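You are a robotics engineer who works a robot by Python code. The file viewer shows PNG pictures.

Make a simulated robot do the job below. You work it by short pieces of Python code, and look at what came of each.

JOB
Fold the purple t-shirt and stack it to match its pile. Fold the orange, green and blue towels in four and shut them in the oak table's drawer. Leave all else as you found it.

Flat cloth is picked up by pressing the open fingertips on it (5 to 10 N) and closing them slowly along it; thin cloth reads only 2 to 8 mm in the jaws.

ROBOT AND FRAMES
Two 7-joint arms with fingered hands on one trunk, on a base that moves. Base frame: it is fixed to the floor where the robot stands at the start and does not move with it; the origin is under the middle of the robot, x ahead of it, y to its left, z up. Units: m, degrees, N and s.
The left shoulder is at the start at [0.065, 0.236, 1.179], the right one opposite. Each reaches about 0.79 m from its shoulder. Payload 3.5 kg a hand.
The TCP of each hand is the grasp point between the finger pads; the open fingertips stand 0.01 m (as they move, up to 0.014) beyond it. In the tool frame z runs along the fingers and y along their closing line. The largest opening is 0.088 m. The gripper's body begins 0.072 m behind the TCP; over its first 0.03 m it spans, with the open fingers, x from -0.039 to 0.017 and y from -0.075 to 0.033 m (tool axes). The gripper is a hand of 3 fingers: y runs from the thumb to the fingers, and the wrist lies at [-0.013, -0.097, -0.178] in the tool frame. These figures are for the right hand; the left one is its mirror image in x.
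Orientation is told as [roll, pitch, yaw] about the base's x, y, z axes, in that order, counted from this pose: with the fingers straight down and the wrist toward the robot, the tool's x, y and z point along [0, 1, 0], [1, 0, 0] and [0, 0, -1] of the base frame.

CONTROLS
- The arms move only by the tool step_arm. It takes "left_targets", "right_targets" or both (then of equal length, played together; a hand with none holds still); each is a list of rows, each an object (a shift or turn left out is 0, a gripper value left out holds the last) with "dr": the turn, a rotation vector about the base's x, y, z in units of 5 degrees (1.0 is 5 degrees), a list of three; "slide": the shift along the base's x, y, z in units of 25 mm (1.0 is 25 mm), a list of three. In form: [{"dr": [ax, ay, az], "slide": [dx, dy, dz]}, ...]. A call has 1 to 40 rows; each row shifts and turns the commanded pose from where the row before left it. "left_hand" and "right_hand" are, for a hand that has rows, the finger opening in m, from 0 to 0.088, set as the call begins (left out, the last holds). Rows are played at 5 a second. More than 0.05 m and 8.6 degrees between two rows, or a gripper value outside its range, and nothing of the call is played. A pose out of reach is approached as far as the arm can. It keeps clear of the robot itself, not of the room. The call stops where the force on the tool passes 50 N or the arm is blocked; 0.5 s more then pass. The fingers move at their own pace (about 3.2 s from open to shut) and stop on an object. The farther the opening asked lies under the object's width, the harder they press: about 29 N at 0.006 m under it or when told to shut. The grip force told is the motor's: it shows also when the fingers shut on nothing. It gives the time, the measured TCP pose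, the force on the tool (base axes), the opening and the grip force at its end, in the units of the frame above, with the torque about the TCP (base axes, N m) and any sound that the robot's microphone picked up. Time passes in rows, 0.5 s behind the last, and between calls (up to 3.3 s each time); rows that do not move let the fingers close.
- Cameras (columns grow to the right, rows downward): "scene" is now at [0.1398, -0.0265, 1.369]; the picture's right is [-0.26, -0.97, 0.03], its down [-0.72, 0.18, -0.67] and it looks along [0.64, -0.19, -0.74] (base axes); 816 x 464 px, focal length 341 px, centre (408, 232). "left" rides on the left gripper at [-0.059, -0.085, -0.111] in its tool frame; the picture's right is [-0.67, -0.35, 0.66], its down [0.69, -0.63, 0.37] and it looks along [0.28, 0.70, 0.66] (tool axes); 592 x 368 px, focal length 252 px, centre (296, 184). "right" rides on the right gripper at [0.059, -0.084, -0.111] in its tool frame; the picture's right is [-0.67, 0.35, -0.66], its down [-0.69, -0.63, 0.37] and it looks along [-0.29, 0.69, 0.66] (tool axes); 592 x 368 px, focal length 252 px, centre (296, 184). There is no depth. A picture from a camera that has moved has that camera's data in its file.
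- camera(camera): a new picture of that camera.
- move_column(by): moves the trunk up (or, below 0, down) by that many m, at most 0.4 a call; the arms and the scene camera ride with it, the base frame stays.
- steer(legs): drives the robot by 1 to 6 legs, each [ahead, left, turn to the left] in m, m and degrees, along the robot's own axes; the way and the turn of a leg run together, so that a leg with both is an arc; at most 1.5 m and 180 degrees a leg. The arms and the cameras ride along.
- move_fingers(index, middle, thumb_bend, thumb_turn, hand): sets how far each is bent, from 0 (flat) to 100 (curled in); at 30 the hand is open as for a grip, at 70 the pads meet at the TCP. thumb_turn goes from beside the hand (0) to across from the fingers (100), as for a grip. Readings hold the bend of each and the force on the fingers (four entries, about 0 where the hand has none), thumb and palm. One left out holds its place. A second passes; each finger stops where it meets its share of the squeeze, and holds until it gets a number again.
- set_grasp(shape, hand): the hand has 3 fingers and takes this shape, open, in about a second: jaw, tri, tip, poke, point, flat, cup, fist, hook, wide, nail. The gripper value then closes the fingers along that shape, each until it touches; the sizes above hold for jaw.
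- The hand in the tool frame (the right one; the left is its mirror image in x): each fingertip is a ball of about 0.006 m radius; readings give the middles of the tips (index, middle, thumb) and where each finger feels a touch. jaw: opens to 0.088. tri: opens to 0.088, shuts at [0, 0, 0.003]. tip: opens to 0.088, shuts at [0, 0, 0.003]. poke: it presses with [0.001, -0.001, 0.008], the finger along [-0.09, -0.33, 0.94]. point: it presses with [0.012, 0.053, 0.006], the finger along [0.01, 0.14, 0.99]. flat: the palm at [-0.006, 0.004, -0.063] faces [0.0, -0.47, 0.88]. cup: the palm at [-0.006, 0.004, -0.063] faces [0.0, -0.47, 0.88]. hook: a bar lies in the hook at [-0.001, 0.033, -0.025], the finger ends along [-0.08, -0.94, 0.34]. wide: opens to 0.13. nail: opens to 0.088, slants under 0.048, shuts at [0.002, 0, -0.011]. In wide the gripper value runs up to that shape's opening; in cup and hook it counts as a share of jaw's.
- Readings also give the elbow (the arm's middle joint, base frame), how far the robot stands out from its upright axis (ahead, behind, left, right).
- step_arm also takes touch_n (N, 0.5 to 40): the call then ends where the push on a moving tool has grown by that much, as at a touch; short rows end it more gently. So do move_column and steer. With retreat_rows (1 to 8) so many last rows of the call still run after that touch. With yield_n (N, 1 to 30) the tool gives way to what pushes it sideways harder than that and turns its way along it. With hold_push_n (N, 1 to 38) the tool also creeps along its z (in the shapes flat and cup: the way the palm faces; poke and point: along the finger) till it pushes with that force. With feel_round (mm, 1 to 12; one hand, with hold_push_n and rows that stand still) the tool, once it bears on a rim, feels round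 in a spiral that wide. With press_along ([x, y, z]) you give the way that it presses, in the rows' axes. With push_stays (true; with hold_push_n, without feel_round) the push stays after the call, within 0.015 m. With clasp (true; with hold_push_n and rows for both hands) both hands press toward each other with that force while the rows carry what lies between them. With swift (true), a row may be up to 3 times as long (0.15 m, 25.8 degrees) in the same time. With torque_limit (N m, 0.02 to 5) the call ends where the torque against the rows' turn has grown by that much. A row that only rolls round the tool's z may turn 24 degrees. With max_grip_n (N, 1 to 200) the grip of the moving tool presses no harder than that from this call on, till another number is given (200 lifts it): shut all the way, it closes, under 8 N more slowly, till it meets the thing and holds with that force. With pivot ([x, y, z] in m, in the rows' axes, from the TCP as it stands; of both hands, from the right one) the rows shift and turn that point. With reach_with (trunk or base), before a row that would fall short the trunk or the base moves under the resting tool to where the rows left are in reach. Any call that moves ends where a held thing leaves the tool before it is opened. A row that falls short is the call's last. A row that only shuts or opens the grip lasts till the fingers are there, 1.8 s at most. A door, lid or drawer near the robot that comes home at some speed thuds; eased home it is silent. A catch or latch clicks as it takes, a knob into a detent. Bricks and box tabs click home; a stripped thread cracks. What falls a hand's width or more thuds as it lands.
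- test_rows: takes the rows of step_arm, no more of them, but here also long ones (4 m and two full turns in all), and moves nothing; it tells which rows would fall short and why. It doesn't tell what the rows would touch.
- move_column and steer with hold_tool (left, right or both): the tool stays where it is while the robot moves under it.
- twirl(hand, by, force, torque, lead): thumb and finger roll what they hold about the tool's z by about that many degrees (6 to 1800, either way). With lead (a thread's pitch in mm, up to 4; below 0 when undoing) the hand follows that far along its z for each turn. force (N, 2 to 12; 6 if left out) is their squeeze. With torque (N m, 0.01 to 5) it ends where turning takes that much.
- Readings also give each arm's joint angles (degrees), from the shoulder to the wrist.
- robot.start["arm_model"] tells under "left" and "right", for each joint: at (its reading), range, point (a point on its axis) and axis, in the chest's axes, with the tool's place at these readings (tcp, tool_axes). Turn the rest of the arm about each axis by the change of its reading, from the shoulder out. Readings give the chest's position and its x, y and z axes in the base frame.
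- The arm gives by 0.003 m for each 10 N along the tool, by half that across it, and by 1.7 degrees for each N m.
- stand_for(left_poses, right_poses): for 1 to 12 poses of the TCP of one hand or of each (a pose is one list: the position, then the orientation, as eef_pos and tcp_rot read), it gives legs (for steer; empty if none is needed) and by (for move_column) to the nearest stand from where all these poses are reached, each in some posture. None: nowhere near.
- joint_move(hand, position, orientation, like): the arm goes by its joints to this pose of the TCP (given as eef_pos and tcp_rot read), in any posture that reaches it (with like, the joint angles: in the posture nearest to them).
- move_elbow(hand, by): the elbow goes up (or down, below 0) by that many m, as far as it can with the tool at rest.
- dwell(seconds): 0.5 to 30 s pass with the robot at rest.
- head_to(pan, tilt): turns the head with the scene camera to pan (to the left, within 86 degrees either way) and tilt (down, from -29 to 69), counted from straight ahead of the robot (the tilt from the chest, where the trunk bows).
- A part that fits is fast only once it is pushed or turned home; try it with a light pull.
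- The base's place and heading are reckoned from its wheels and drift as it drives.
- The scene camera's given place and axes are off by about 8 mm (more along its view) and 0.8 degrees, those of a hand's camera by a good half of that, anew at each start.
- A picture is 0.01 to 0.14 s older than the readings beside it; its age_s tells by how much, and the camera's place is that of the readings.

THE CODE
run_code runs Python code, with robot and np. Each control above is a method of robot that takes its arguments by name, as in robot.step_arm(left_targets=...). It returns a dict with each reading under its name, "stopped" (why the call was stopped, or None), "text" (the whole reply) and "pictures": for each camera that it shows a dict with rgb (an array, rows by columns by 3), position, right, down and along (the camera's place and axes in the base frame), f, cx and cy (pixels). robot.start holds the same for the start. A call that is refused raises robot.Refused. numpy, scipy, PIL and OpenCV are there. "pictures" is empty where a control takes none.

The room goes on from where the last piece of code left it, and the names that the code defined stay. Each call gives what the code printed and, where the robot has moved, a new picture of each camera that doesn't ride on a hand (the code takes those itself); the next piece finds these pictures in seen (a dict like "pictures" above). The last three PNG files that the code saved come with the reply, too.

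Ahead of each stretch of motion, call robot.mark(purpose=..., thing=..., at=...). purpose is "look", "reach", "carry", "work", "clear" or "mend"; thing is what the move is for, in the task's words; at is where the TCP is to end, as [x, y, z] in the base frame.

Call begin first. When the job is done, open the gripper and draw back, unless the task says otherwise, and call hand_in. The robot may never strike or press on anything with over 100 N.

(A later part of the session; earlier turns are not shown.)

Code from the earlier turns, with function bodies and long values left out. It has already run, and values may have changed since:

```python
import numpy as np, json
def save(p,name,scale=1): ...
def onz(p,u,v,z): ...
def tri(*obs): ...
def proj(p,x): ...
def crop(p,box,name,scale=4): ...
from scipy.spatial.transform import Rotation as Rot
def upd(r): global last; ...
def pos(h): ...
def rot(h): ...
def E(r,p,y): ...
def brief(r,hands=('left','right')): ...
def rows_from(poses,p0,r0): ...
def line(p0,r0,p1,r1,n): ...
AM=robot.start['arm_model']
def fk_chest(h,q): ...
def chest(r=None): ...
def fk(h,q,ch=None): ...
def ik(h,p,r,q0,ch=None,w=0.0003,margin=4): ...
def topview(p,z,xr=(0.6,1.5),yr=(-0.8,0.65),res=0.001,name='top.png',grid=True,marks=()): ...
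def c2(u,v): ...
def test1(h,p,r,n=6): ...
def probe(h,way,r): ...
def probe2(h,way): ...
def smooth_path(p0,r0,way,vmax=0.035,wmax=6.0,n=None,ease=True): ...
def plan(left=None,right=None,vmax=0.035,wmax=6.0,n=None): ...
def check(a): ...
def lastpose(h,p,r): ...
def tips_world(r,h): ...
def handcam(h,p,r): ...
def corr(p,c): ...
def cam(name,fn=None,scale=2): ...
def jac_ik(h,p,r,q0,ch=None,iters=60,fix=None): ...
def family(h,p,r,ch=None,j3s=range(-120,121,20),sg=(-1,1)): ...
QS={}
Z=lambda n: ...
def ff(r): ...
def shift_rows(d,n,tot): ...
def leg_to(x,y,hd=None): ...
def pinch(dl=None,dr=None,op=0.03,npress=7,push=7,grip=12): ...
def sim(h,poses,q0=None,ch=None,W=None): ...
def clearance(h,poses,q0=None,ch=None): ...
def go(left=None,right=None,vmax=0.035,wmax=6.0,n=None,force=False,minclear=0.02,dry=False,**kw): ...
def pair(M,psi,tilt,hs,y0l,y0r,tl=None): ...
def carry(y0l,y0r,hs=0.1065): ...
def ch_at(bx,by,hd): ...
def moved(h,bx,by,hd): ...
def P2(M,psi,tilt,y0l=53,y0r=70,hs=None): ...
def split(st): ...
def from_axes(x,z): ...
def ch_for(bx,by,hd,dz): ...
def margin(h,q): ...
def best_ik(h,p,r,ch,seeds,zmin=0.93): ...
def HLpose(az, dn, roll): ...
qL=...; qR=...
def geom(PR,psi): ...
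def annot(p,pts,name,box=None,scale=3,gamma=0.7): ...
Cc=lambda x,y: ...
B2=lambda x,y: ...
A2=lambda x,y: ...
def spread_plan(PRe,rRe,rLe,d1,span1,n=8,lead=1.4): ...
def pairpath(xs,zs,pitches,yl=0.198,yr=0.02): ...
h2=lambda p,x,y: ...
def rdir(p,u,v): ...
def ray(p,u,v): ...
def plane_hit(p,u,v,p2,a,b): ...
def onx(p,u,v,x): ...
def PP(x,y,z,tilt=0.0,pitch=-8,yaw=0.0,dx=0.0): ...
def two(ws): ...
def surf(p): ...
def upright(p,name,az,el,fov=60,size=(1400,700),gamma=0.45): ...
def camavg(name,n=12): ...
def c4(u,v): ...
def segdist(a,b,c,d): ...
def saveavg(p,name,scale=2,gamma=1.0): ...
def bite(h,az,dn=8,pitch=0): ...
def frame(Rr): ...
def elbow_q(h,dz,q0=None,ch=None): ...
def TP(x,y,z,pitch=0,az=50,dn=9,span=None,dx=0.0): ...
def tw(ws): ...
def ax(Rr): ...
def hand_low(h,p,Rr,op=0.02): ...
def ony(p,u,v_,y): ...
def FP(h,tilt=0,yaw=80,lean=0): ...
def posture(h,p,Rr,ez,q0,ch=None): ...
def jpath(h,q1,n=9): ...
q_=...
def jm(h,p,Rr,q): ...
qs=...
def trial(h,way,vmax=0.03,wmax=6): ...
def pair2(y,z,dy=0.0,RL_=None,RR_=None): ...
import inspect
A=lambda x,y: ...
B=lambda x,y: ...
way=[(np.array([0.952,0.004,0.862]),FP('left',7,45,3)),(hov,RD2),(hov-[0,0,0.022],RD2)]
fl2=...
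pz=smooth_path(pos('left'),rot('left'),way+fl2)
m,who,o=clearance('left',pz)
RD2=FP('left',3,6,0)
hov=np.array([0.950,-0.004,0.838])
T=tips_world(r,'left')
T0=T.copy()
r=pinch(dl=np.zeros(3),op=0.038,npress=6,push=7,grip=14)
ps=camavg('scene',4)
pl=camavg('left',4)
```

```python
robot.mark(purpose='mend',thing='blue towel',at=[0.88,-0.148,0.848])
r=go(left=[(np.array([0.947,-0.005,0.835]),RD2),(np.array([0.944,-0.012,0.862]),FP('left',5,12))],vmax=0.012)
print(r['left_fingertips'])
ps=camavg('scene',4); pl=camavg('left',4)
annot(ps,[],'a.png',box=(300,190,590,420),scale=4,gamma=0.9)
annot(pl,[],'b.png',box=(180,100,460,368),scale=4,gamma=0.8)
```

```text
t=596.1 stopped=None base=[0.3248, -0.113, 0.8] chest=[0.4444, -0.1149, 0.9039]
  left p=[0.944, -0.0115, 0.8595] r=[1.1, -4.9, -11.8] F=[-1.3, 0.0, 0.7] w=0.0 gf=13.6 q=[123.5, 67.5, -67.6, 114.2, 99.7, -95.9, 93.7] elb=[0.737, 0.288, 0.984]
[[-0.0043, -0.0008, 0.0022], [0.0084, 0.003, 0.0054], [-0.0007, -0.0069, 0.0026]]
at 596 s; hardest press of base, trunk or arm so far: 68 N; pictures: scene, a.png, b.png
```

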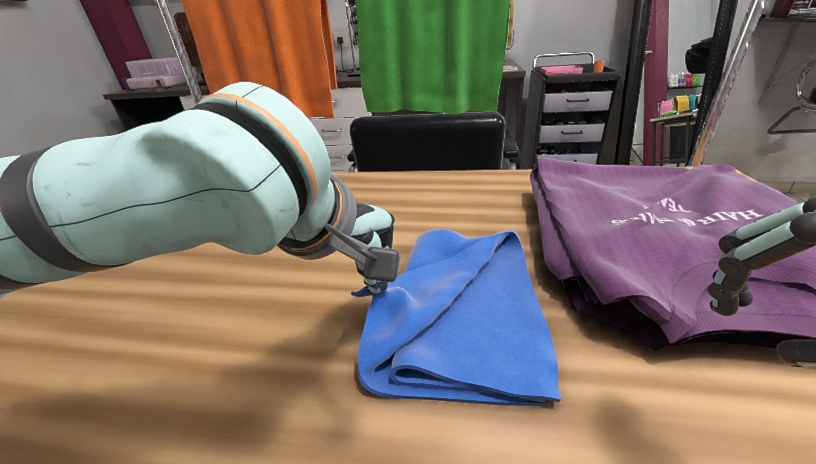

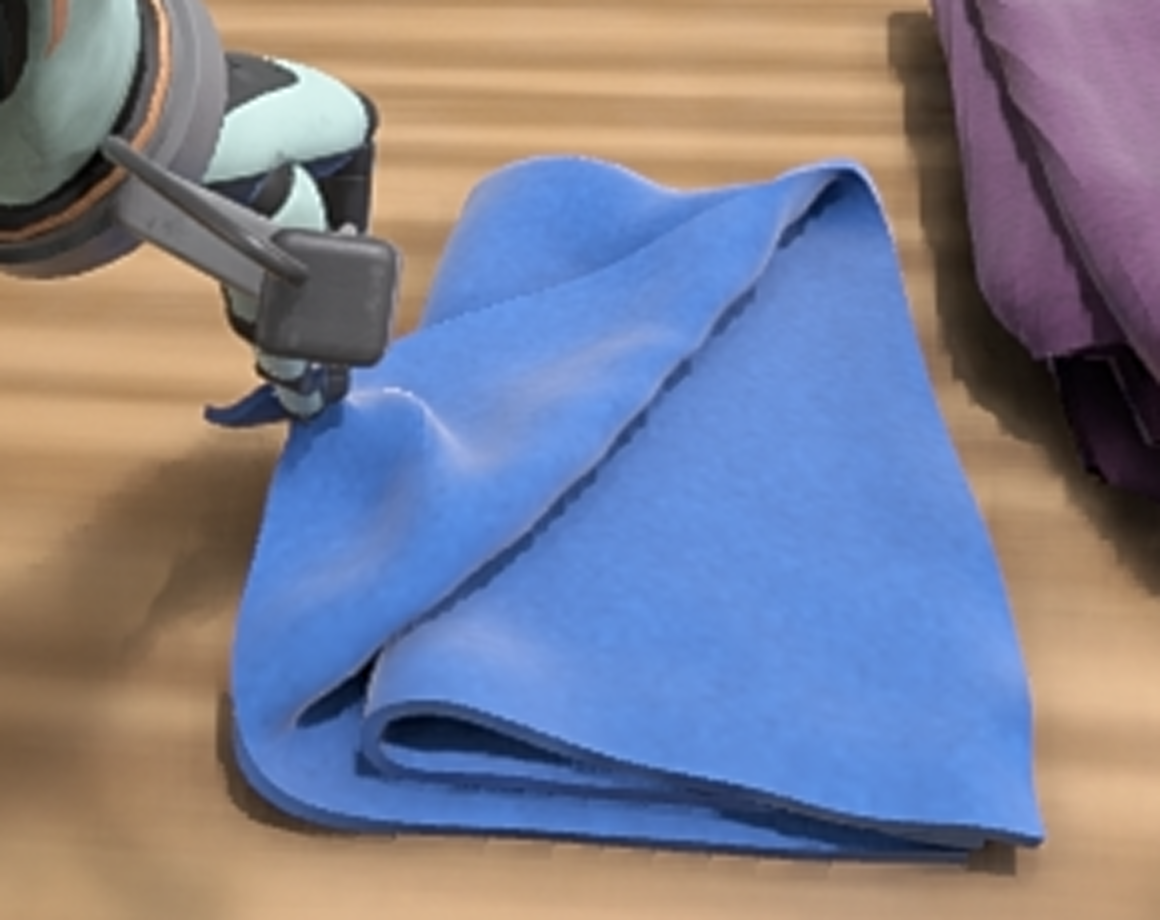

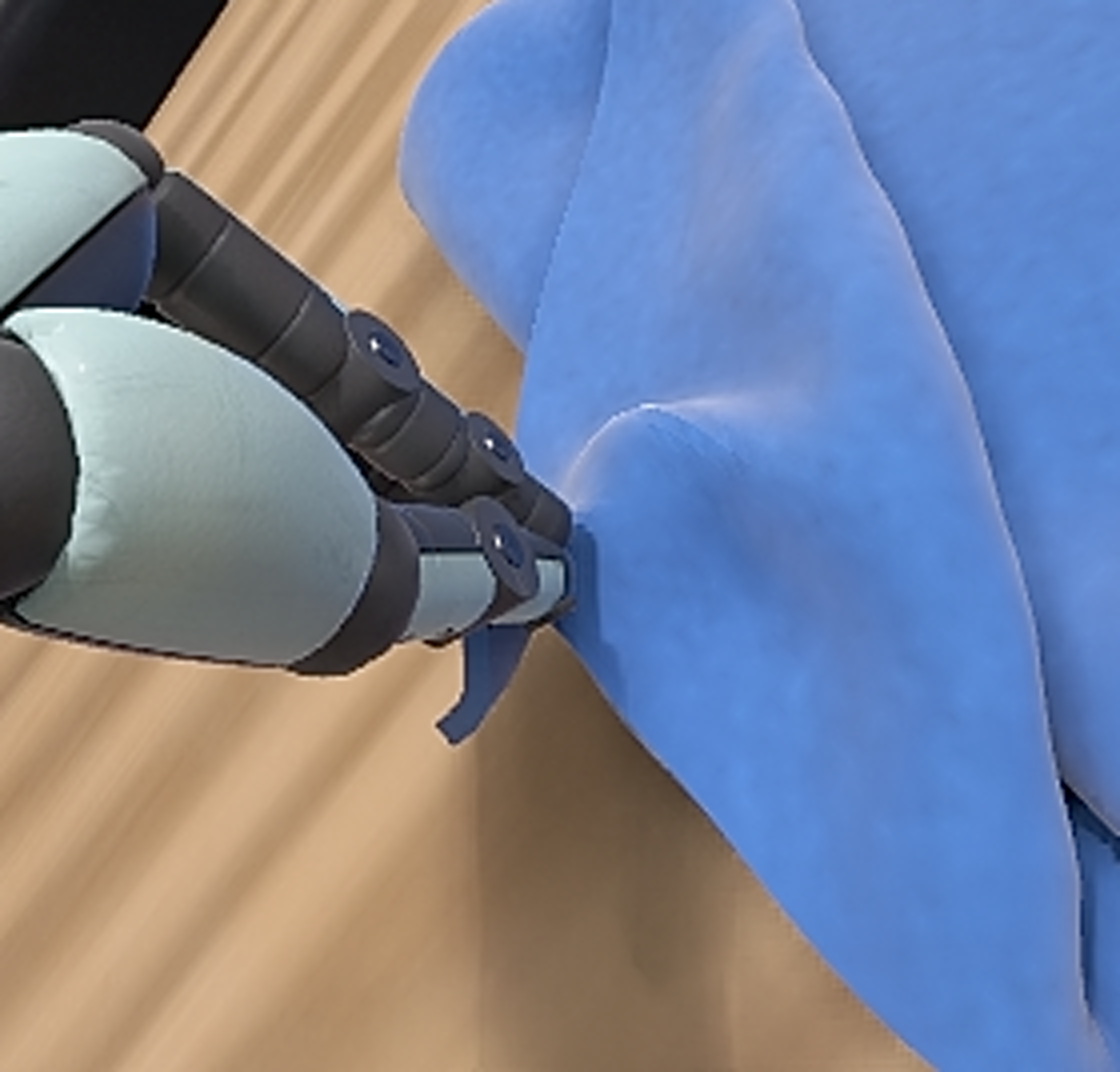

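```python
fl2=[(np.array([0.930,-0.05,0.905]),FP('left',12,25)),(np.array([0.900,-0.105,0.90]),FP('left',24,42)),(np.array([0.879,-0.142,0.858]),FP('left',35,52))]
go(left=fl2,vmax=0.02,dry=True)
r=go(left=fl2,vmax=0.02)
ps=camavg('scene',4); pl=camavg('left',4);pr=camavg('right',4)
annot(ps,[],'a.png',box=(300,190,640,440),scale=4,gamma=0.9)
saveavg(pl,'l.png');saveavg(pr,'r.png')
```

```text
clear left 0.088 (11, np.float64(0.0)) end q [120.  52. -66. 130.  69. -91.  76.] elbow [0.782 0.225 0.952] maxerr 0.0002
rows 12 ok True
t=599.1 stopped=None base=[0.3248, -0.113, 0.8] chest=[0.4443, -0.1152, 0.9039]
  left p=[0.879, -0.1425, 0.8582] r=[28.7, -20.8, -57.5] F=[-1.3, 0.1, 0.9] w=0.0 gf=14.2 q=[119.7, 52.4, -65.4, 130.3, 69.1, -91.0, 75.8] elb=[0.778, 0.226, 0.953]
at 599 s; hardest press of base, trunk or arm so far: 68 N; pictures: scene, a.png, l.png, r.png
```

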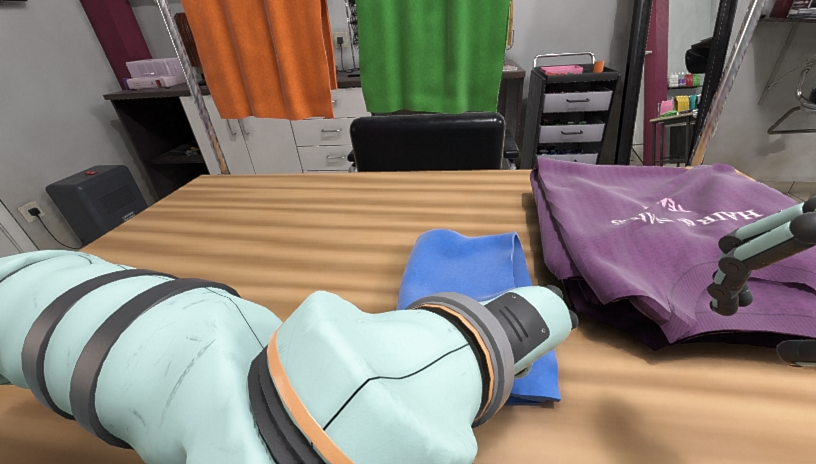

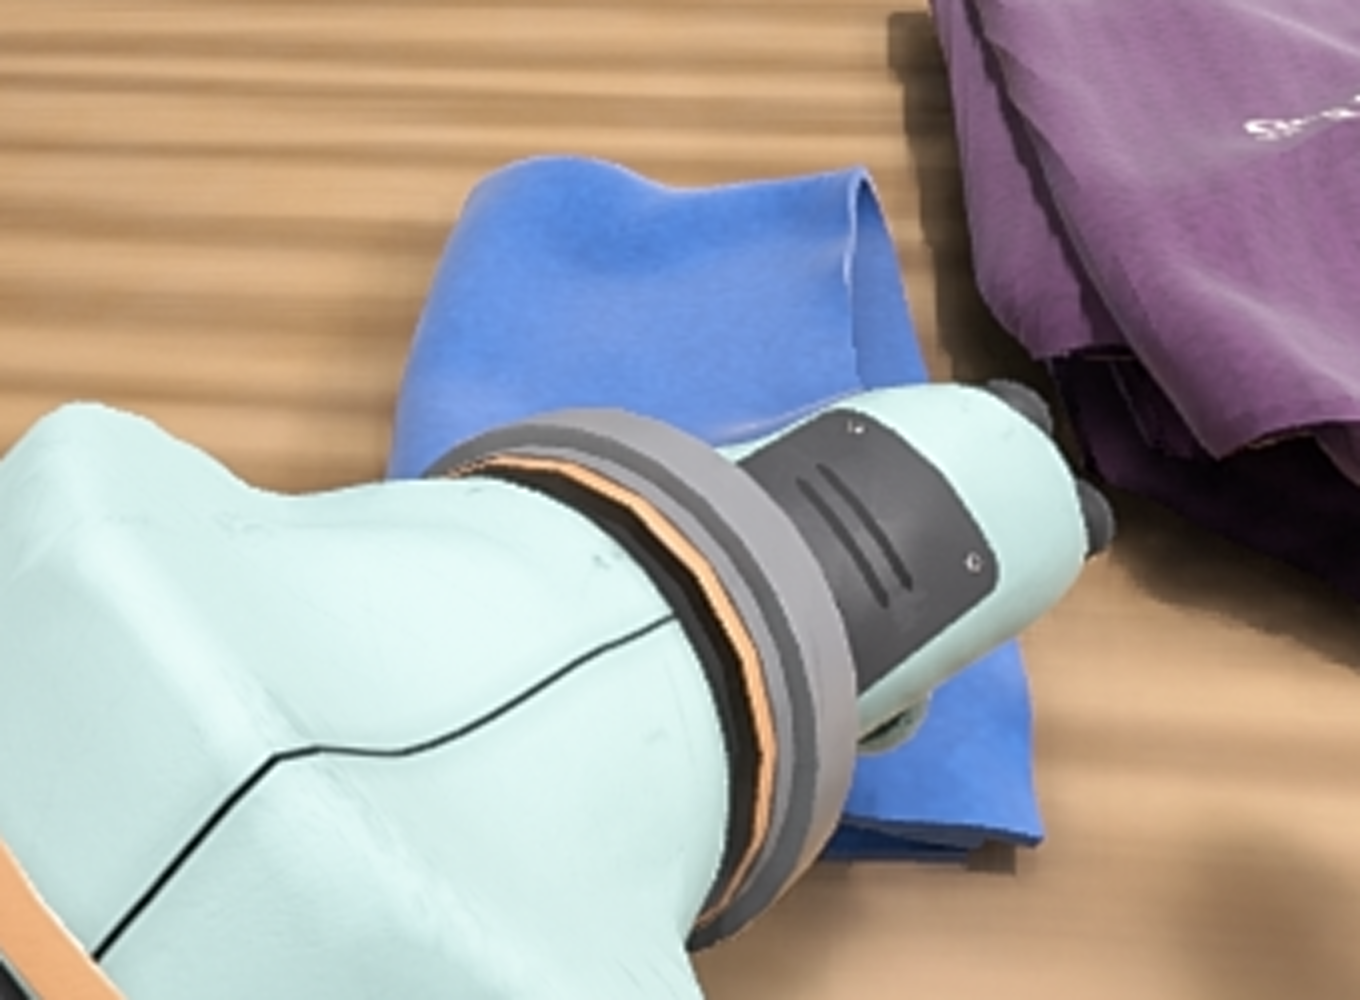

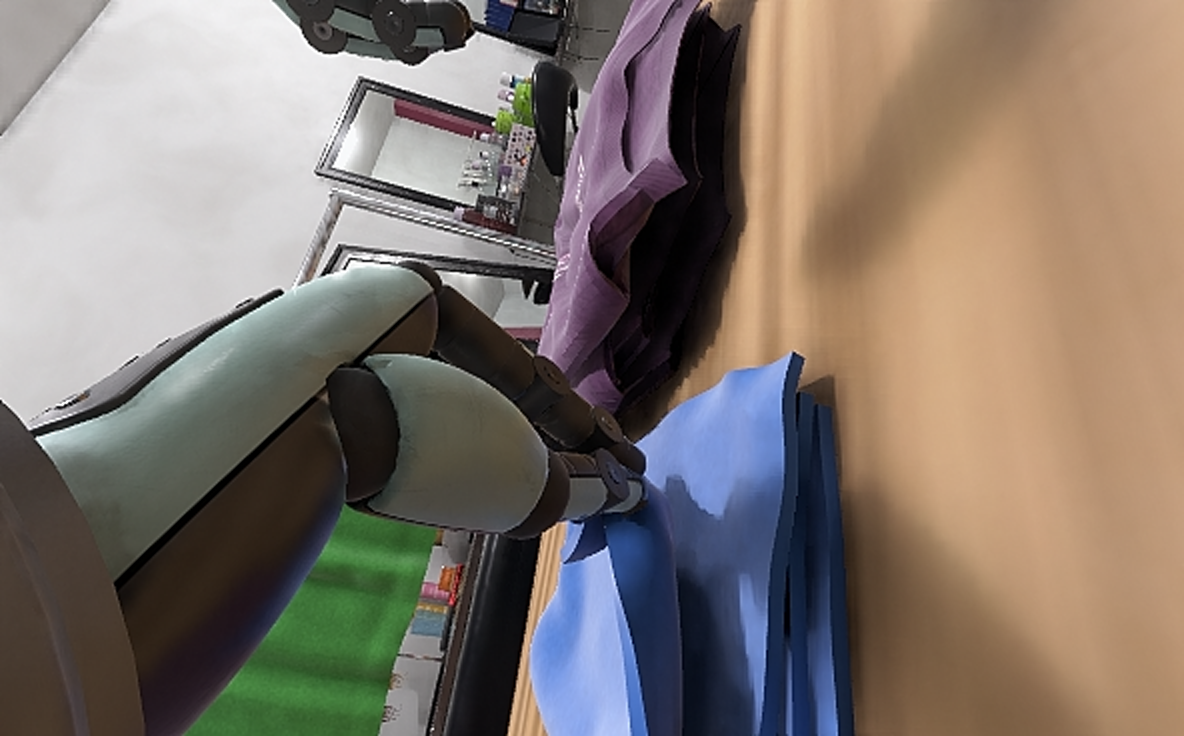

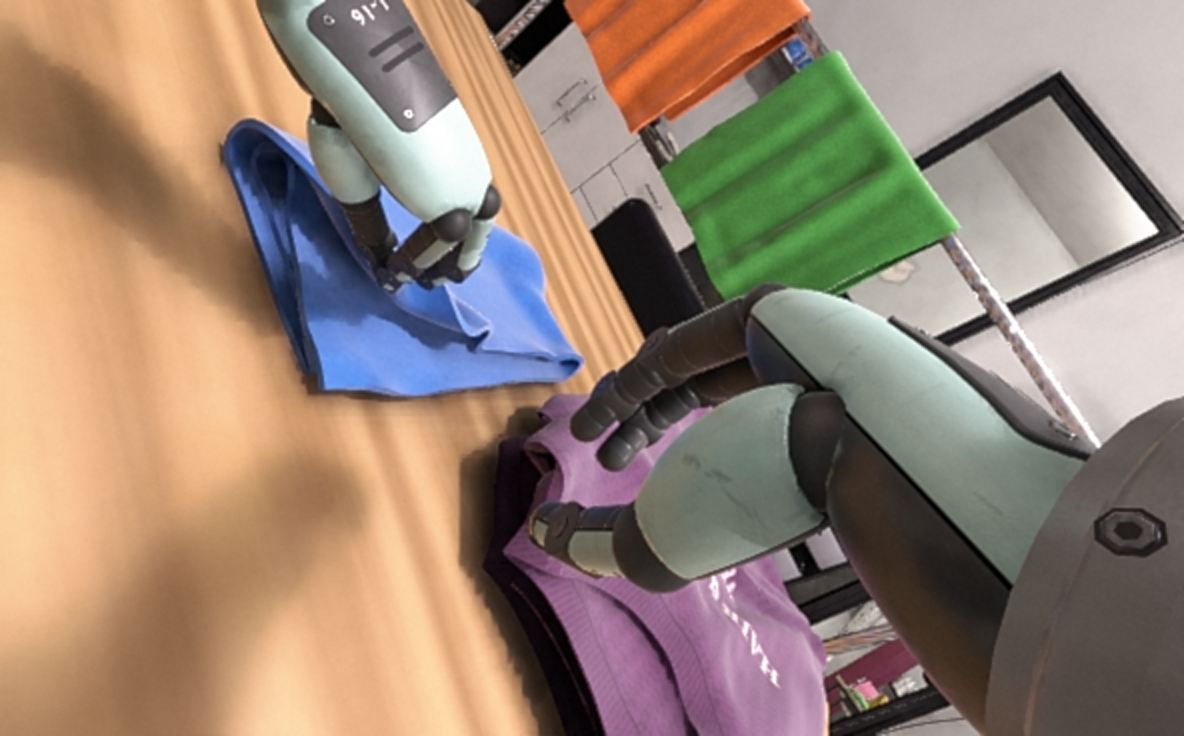

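```python
RR=FP('left',35,52)
r=go(left=[(np.array([0.874,-0.150,0.855]),RR)],vmax=0.008)
robot.mark(purpose='clear',thing='blue towel',at=[0.85,-0.172,0.89])
r=upd(robot.step_arm(left_targets=Z(3),left_hand=0.025))
r=go(left=[(np.array([0.858,-0.168,0.866]),RR),(np.array([0.85,-0.172,0.895]),RR)],vmax=0.012)
ps=camavg('scene',4); pl=camavg('left',4);pr=camavg('right',4)
saveavg(pl,'l.png');saveavg(pr,'r.png')
```

```text
t=600.0 stopped=None base=[0.3248, -0.113, 0.8] chest=[0.4443, -0.1153, 0.9039]
  left p=[0.8752, -0.1501, 0.8546] r=[28.7, -20.8, -57.5] F=[0.0, 1.6, 1.5] w=0.0 gf=13.9 q=[119.9, 50.7, -66.1, 130.1, 68.7, -92.5, 77.5] elb=[0.782, 0.217, 0.952]
t=603.2 stopped=None base=[0.3248, -0.113, 0.8] chest=[0.4443, -0.1154, 0.9039]
  left p=[0.8499, -0.1722, 0.8949] r=[29.3, -20.4, -57.3] F=[-3.5, 0.0, 1.1] w=0.0252 gf=0.0 q=[128.5, 46.3, -64.7, 128.4, 78.7, -99.7, 82.8] elb=[0.782, 0.186, 0.99]
at 603 s; hardest press of base, trunk or arm so far: 68 N; pictures: scene, l.png, r.png
```

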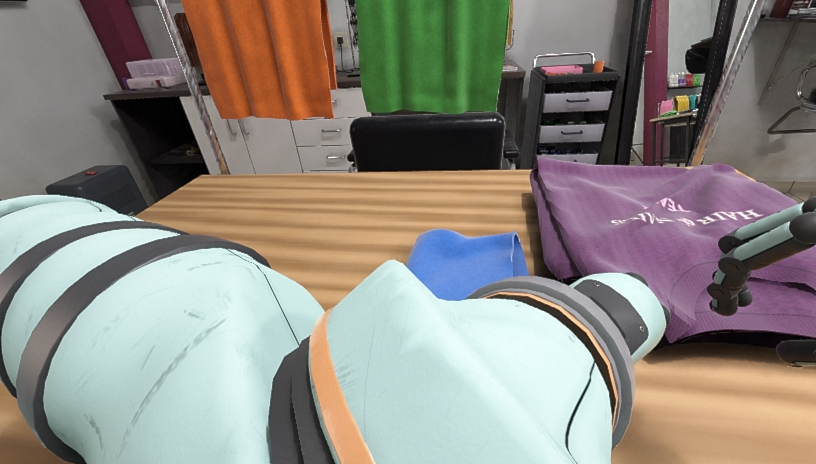

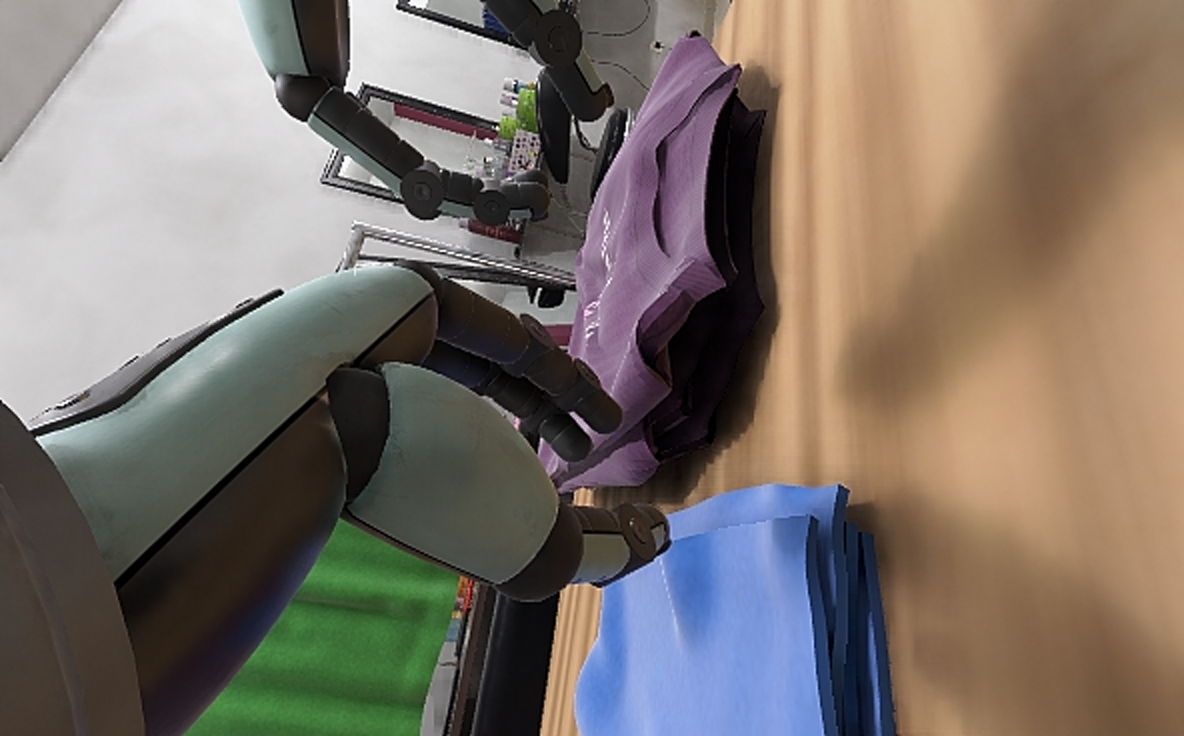

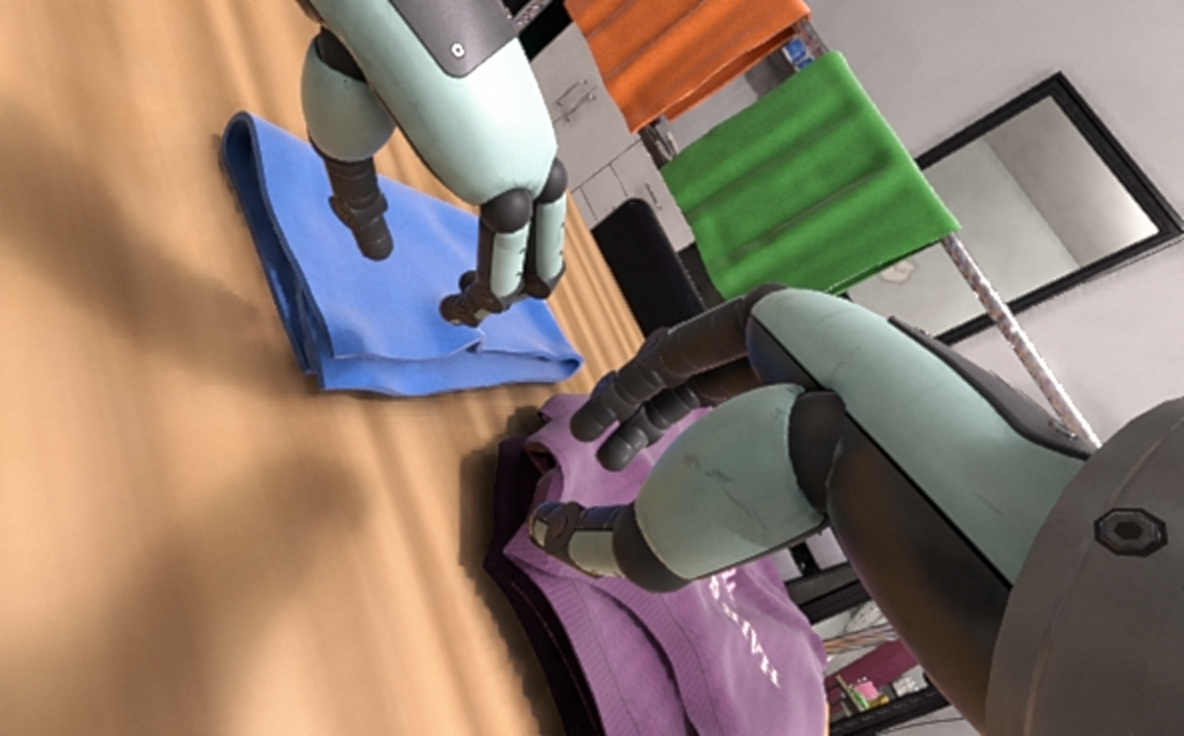

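```python
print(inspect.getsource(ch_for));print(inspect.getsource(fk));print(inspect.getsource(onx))
ps=camavg('scene',6)
annot(ps,[],'a.png',box=(190,60,530,150),scale=4,gamma=0.9)
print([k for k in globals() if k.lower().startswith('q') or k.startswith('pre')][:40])
chB=ch_for(0.468,-0.035,0.0,-0.052)
for h,s in (('left',1),('right',-1)):
    p=np.array([1.405,-0.035+s*0.105,0.947]);Rr=bite(h,50,9)
    for seed in ([125,50,-60,54,130,-90,-10],[120,60,-70,50,0,0,0],[130,60,-80,50,90,-20,0]):
        q,e,err=posture(h,p,Rr,1.02,seed,chB);print(h,q.round(0),e.round(3),round(err,4))
```

```text
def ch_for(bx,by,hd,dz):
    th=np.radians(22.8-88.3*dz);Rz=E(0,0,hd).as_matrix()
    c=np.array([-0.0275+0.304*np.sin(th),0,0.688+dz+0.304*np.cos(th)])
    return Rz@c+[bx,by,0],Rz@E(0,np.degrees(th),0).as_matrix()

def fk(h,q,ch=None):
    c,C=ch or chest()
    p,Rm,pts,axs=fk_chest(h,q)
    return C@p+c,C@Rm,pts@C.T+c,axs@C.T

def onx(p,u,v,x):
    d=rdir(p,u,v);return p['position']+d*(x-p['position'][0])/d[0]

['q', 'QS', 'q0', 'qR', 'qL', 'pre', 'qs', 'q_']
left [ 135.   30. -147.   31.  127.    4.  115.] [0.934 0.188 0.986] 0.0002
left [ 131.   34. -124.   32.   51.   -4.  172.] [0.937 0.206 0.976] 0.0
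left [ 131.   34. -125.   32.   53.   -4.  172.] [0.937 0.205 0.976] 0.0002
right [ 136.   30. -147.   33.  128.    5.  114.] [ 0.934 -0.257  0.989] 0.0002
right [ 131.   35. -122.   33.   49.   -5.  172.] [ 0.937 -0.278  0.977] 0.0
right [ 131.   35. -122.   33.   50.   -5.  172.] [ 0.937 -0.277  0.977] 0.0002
at 603 s; hardest press of base, trunk or arm so far: 68 N; pictures: a.png
```

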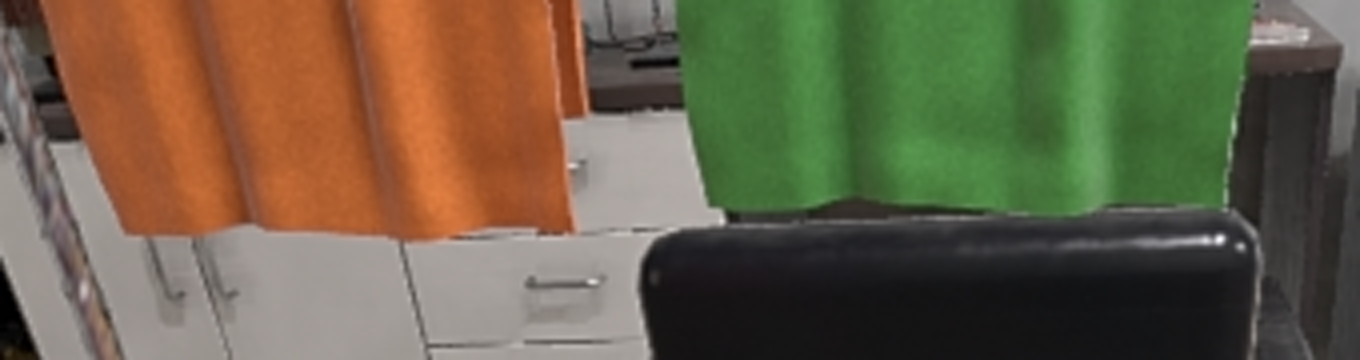

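```python
print(QS,qR,qL,qs,q_)
A=lambda x,y:(ps,190+x/4,60+y/4)
for n,(u,v) in dict(gL=(708,206),gR=(1226,207),oL=(126,233),oR=(577,232),oRb=(588,117)).items(): print(n,onx(*A(u,v),1.405).round(3))
yb=-0.113
pre={h:(np.array([1.20,yb+s*0.175,0.96]),bite(h,50,9)) for h,s in (('left',1),('right',-1))}
wl=[(np.array([0.93,-0.08,0.95]),FP('left',45,52)),pre['left']]
wr=[(np.array([0.95,-0.28,0.975]),FP('right',45,45)),pre['right']]
print(pre['left'][1].as_euler('xyz',degrees=True),(pre['left'][1]*rot('left').inv()).magnitude()*57.3,(pre['right'][1]*rot('right').inv()).magnitude()*57.3)
go(left=[pre['left']],right=[pre['right']],dry=True)
```

```text
{'left': array([101.49597151, 101.42493382, -65.        , 137.56399782,
        98.2553293 , -84.10641391,  92.94807771]), 'right': array([102.28433304,  86.60436805, -65.        , 124.86321613,
        96.5777497 , -88.81855359,  92.99296851])} [126.70210741  49.99442429 -96.9169241   87.26946937  92.80057958
 -80.1864504  105.90616428] [119.64445658  41.84424918 -50.44361887  54.17975574 105.45136159
 -95.64386608  35.49228191] [135, 10, -70, 61, 110, -90, 35] [ 150.79973208   64.61089233 -110.72191168  105.38606572  148.70589877
  -47.66064586  -15.21288077]
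gL [1.405 0.105 0.936]
gR [ 1.405 -0.164  0.925]
oL [1.405 0.448 0.934]
oR [1.405 0.18  0.925]
oRb [1.405 0.163 0.983]
[-81.   0.  40.] 122.55378894859552 102.14921231341184
clear left -0.013 (21, np.float64(0.0)) end q [ 97.  48. -30.  69.  47. -45. 122.] elbow [0.775 0.244 0.854] maxerr 0.0
clear right 0.029 (24, np.float64(0.6)) end q [114.  64. -70.  72.  44. -31. 152.] elbow [ 0.764 -0.503  0.939] maxerr 0.0
rows 25 ok False
at 603 s; hardest press of base, trunk or arm so far: 68 N; pictures: scene
```

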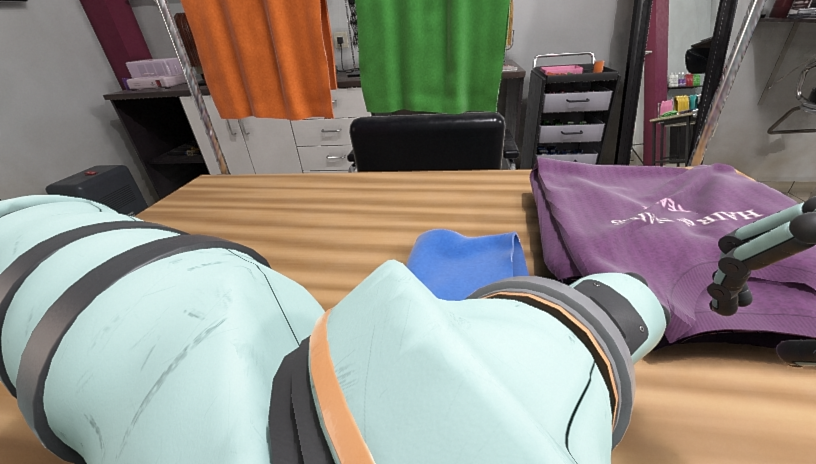

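```python
def simseq(h,q,stages,verbose=False):
    lo,hi=np.array(AM[h]['range']).T;res=[]
    for ch,p0,r0,way in stages:
        pz=smooth_path(p0,r0,way,0.025,6)
        m,who,o=clearance(h,pz,q,ch)
        Q=np.array([x[0] for x in o]);q=Q[-1]
        res.append((round(m,3),round(min((Q-lo).min(),(hi-Q).min())),round(max(x[3] for x in o),4),q.round(0),o[-1][1].round(3)))
    return res
def stages_for(h,yc,yl,byl):
    s=1 if h=='left' else -1
    chB=ch_for(0.468,yc,0,-0.052);chL=ch_for(0.325,byl,0,-0.052)
    p0=np.array([1.343,yc+s*0.175,0.96]);r0=bite(h,50,9)
    w1=[(np.array([1.405,yc+s*0.105,0.947]),r0)]
    w2=tw([TP(1.30,yc,0.99,0,56),TP(1.205,yc,1.12,0,62),TP(1.17,yc,1.28,-8,65),TP(1.12,yc,1.40,-15,65),TP(1.04,yc,1.43,-15,65)])[h]
    pe=w2[-1][0]+[0.325-0.468,byl-yc,0]
    w3=tw([TP(0.845,yl-0.02,1.32,-8,66),TP(0.835,yl,1.24,-3,66),TP(0.975,yl,1.112,5,66),TP(1.12,yl,0.99,15,66)])[h]
    w4=tw([TP(1.06,yl,0.957,33,70,12),TP(0.985,yl,0.90,50,73,14),TP(0.915,yl,0.852,64,76,16),TP(0.879,yl,0.838,70,76,20)])[h]
    return [(chB,p0,r0,w1),(chB,*w1[-1],w2),(chL,pe,w2[-1][1],w3),(chL,*w3[-1],w4)]
cand={}
for h in ('left','right'):
    for seed in ([114,64,-70,72,44,-31,152],[130,60,-100,70,130,20,80]):
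        for ez in (0.99,1.03):
            q,e,err=posture(h,*pre[h],ez,seed)
            print(h,ez,q.round(0),e.round(3),round(err,4));cand[h,ez,seed[0]]=q
            for x in simseq(h,q,stages_for(h,-0.03,0.17,0.08)): print('      ',*x)
```

```text
left 0.99 [129.  62. -97.  70.  34. -22. 172.] [0.755 0.264 0.988] 0.0
       0.107 0 0.0002 [ 130.   35. -117.   32.   58.   -6.  161.] [0.937 0.216 0.971]
       0.111 0 0.0001 [170.  63. -69.  59. 107. -67. 115.] [0.786 0.323 1.152]
       0.132 0 0.0 [125.  77. -83.  75. 122. -34.  92.] [0.704 0.518 0.996]
       0.128 4 0.0002 [125.  95. -93. 104. 160. -80. 115.] [0.626 0.575 0.992]
left 1.03 [129.  62. -97.  70.  34. -22. 172.] [0.755 0.264 0.988] 0.0
       0.107 0 0.0002 [ 130.   35. -117.   32.   58.   -6.  161.] [0.937 0.216 0.971]
       0.111 0 0.0001 [170.  63. -69.  59. 107. -67. 115.] [0.786 0.323 1.152]
       0.132 0 0.0 [125.  77. -83.  75. 122. -34.  92.] [0.704 0.518 0.996]
       0.128 4 0.0002 [125.  95. -93. 104. 160. -80. 115.] [0.626 0.575 0.992]
left 0.99 [ 149.   54. -137.   69.  164.   18.   49.] [0.748 0.217 1.055] 0.0
       0.108 0 0.0002 [ 134.   32. -139.   32.  164.    3.   71.] [0.935 0.2   0.984]
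       0.111 0 0.0962 [ 170.   47. -147.   14.   20.   71.  172.] [0.83  0.253 1.146]
       0.09 0 0.1141 [ 126.   45. -147.    2.   19.   84.  172.] [0.787 0.393 0.954]
       0.052 0 0.1299 [ 119.   41. -147.    2.  -60.  164.  157.] [0.794 0.379 0.916]
left 1.03 [ 149.   54. -137.   69.  164.   18.   49.] [0.748 0.217 1.055] 0.0
       0.108 0 0.0002 [ 134.   32. -139.   32.  164.    3.   71.] [0.935 0.2   0.984]
       0.111 0 0.0962 [ 170.   47. -147.   14.   20.   71.  172.] [0.83  0.253 1.146]
       0.09 0 0.1141 [ 126.   45. -147.    2.   19.   84.  172.] [0.787 0.393 0.954]
       0.052 0 0.1299 [ 119.   41. -147.    2.  -60.  164.  157.] [0.794 0.379 0.916]
right 0.99 [128.  65. -96.  73.  34. -24. 172.] [ 0.758 -0.496  0.987] 0.0
       0.03 0 0.0002 [ 129.   36. -115.   33.   55.   -7.  162.] [ 0.938 -0.277  0.972]
       0.033 0 0.0001 [170.  64. -69.  59. 108. -66. 115.] [ 0.786 -0.382  1.152]
       0.154 0 0.0002 [133.  59. -88.  78.  85. -33. 137.] [ 0.755 -0.269  1.018]
       0.128 20 0.0001 [128.  73. -89. 109. 144. -63. 137.] [ 0.718 -0.336  1.003]
right 1.03 [128.  65. -96.  73.  34. -24. 172.] [ 0.758 -0.496  0.987] 0.0
       0.03 0 0.0002 [ 129.   36. -115.   33.   55.   -7.  162.] [ 0.938 -0.277  0.972]
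       0.033 0 0.0001 [170.  64. -69.  59. 108. -66. 115.] [ 0.786 -0.382  1.152]
       0.154 0 0.0002 [133.  59. -88.  78.  85. -33. 137.] [ 0.755 -0.269  1.018]
       0.128 20 0.0001 [128.  73. -89. 109. 144. -63. 137.] [ 0.718 -0.336  1.003]
right 0.99 [ 150.   56. -138.   72.  164.   19.   48.] [ 0.75  -0.446  1.059] 0.0002
       0.03 0 0.0002 [ 134.   33. -137.   33.  164.    3.   69.] [ 0.935 -0.261  0.986]
       0.033 0 0.0957 [ 170.   47. -147.   13.   18.   73.  172.] [ 0.83  -0.31   1.147]
       0.071 0 0.1141 [ 126.   28. -147.    2.   37.   65.  172.] [ 0.801 -0.14   0.935]
       0.063 0 0.1008 [ 127.   19. -147.    2.  -51.  159.  172.] [ 0.796 -0.096  0.927]
right 1.03 [ 150.   56. -138.   72.  164.   19.   48.] [ 0.75  -0.446  1.059] 0.0002
       0.03 0 0.0002 [ 134.   33. -137.   33.  164.    3.   69.] [ 0.935 -0.261  0.986]
       0.033 0 0.0957 [ 170.   47. -147.   13.   18.   73.  172.] [ 0.83  -0.31   1.147]
       0.071 0 0.1141 [ 126.   28. -147.    2.   37.   65.  172.] [ 0.801 -0.14   0.935]
       0.063 0 0.1008 [ 127.   19. -147.    2.  -51.  159.  172.] [ 0.796 -0.096  0.927]
at 603 s; hardest press of base, trunk or arm so far: 68 N; pictures: none, as the robot has not moved
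```

```python
pre={h:(np.array([1.20,-0.113+s*0.175,0.965]),bite(h,50,9)) for h,s in (('left',1),('right',-1))}
QP={}
for h in ('left','right'):
    q,e,err=posture(h,*pre[h],0.978,[114,64,-70,72,44,-31,152]);QP[h]=q
    print(h,q.round(0),e.round(3),err)
    for pp,el,w in jpath(h,q): print('   ',pp.round(3),el.round(3),w.round(3))
```

```text
left [126.  62. -90.  70.  40. -24. 164.] [0.756 0.267 0.977] 2.317011489101199e-05
    [ 0.848 -0.17   0.898] [0.785 0.187 0.989] [ 0.704 -0.087  1.015]
    [ 0.891 -0.175  0.899] [0.783 0.197 0.988] [ 0.75  -0.087  1.015]
    [ 0.94  -0.171  0.902] [0.78  0.207 0.986] [ 0.797 -0.078  1.012]
    [ 0.991 -0.158  0.909] [0.777 0.218 0.985] [ 0.843 -0.061  1.008]
    [ 1.043 -0.134  0.919] [0.774 0.228 0.983] [ 0.887 -0.036  1.003]
    [ 1.092 -0.098  0.929] [0.77  0.238 0.982] [ 0.927 -0.003  0.997]
    [ 1.136 -0.053  0.941] [0.766 0.248 0.98 ] [0.962 0.038 0.991]
    [1.173e+00 1.000e-03 9.530e-01] [0.761 0.257 0.979] [0.99  0.084 0.985]
    [1.2   0.062 0.965] [0.756 0.267 0.977] [1.012 0.136 0.98 ]
right [125.  65. -89.  72.  39. -26. 166.] [ 0.759 -0.499  0.977] 5.338630141751268e-05
    [ 0.838 -0.268  0.934] [ 0.6   -0.609  1.02 ] [ 0.716 -0.352  1.073]
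    [ 0.891 -0.26   0.955] [ 0.621 -0.598  1.025] [ 0.758 -0.351  1.079]
    [ 0.944 -0.256  0.973] [ 0.643 -0.586  1.027] [ 0.799 -0.351  1.079]
    [ 0.996 -0.255  0.986] [ 0.665 -0.574  1.026] [ 0.84  -0.351  1.074]
    [ 1.045 -0.259  0.994] [ 0.686 -0.56   1.022] [ 0.88  -0.352  1.064]
    [ 1.091 -0.264  0.996] [ 0.706 -0.546  1.015] [ 0.917 -0.354  1.049]
    [ 1.133 -0.271  0.992] [ 0.725 -0.53   1.005] [ 0.952 -0.356  1.03 ]
    [ 1.169 -0.28   0.981] [ 0.743 -0.515  0.992] [ 0.984 -0.359  1.007]
    [ 1.2   -0.288  0.965] [ 0.759 -0.499  0.977] [ 1.012 -0.362  0.98 ]
at 603 s; hardest press of base, trunk or arm so far: 68 N; pictures: none, as the robot has not moved
```

```python
robot.mark(purpose='reach',thing='green towel',at=[1.405,0.07,0.947])
def slerp(r0,r1,s): return Rot.from_rotvec((r1*r0.inv()).as_rotvec()*s)*r0
r=go(left=[(np.array([0.915,-0.115,0.95]),slerp(rot('left'),pre['left'][1],0.2))],right=[(np.array([0.915,-0.295,0.975]),slerp(rot('right'),pre['right'][1],0.2))],left_hand=0.085,right_hand=0.085)
r=jm('left',*pre['left'],QP['left'])
r=jm('right',*pre['right'],QP['right'])
ps=camavg('scene',4); saveavg(ps,'s.png')
```

```text
t=604.9 stopped=None base=[0.3248, -0.113, 0.8] chest=[0.4445, -0.1151, 0.9039]
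  left p=[0.9147, -0.1143, 0.9497] r=[7.5, -32.6, -37.9] F=[-3.0, -1.2, 1.4] w=0.0818 gf=0.0 q=[119.1, 59.8, -52.8, 123.7, 74.8, -84.8, 83.2] elb=[0.759, 0.261, 0.965]
  right p=[0.9153, -0.2951, 0.9745] r=[12.0, -24.7, 20.3] F=[-0.8, 1.7, -0.9] w=0.0807 gf=0.1 q=[144.9, 101.2, -84.6, 122.8, 104.4, -54.4, 60.8] elb=[0.602, -0.61, 1.015]
t=606.6 stopped=None base=[0.3248, -0.113, 0.8] chest=[0.4447, -0.115, 0.9042]
  left p=[1.2004, 0.0626, 0.9642] r=[-80.7, 0.2, 39.8] F=[-0.2, 0.9, 3.9] w=0.0818 gf=0.0 q=[123.6, 63.1, -85.6, 70.3, 43.0, -25.4, 159.2] elb=[0.752, 0.27, 0.973]
t=608.8 stopped=None base=[0.3248, -0.113, 0.8] chest=[0.4455, -0.1145, 0.9037]
  right p=[1.2002, -0.2877, 0.9651] r=[80.9, 0.1, -40.0] F=[1.5, 1.5, -0.3] w=0.0807 gf=0.1 q=[125.8, 65.8, -89.5, 73.2, 39.6, -26.5, 165.7] elb=[0.754, -0.501, 0.981]
at 609 s; hardest press of base, trunk or arm so far: 68 N; pictures: scene, s.png
```

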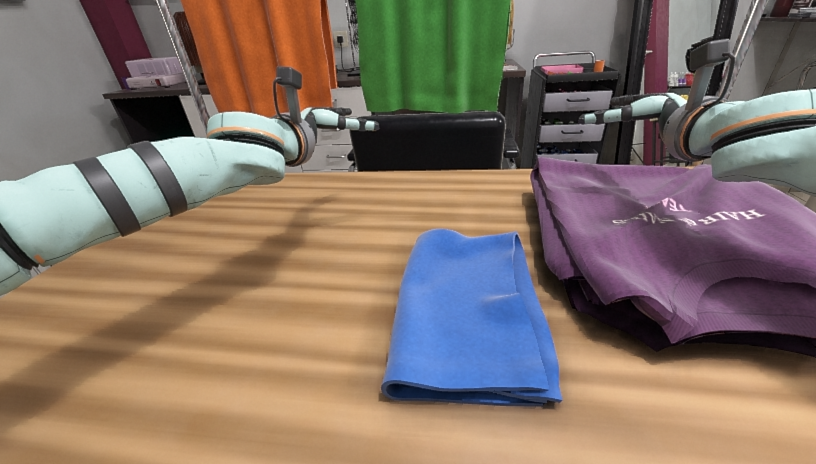

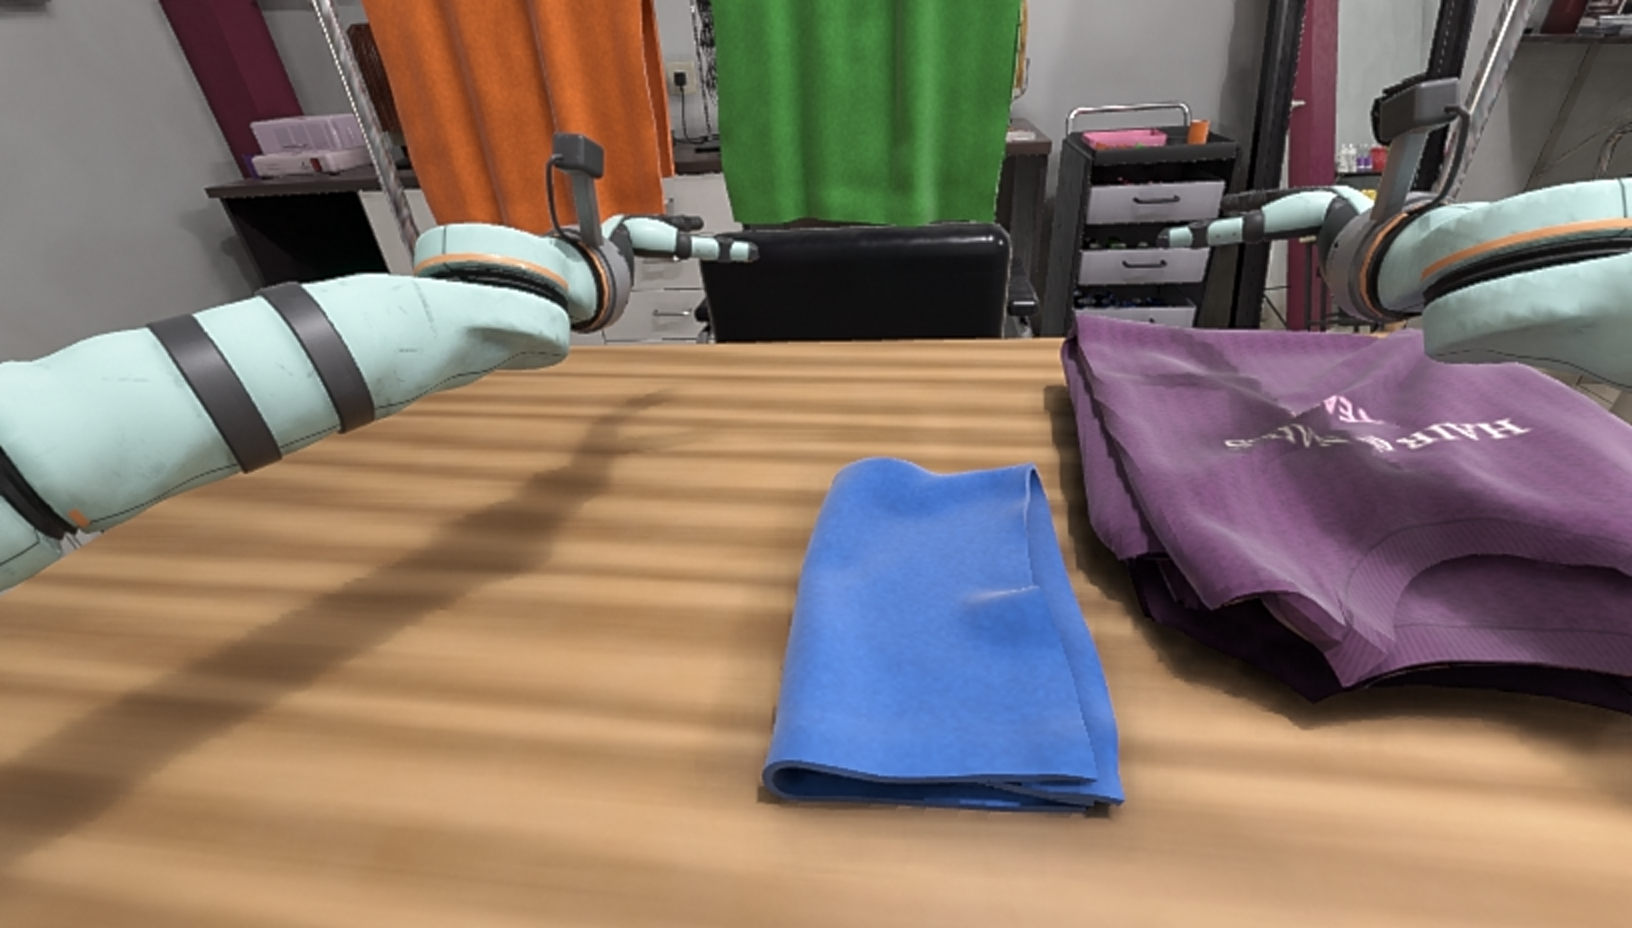

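```python
pl=camavg('left',4);pr=camavg('right',4);saveavg(pl,'l.png');saveavg(pr,'r.png')
ps0=ps
```

```text
at 609 s; hardest press of base, trunk or arm so far: 68 N; pictures: l.png, r.png
```

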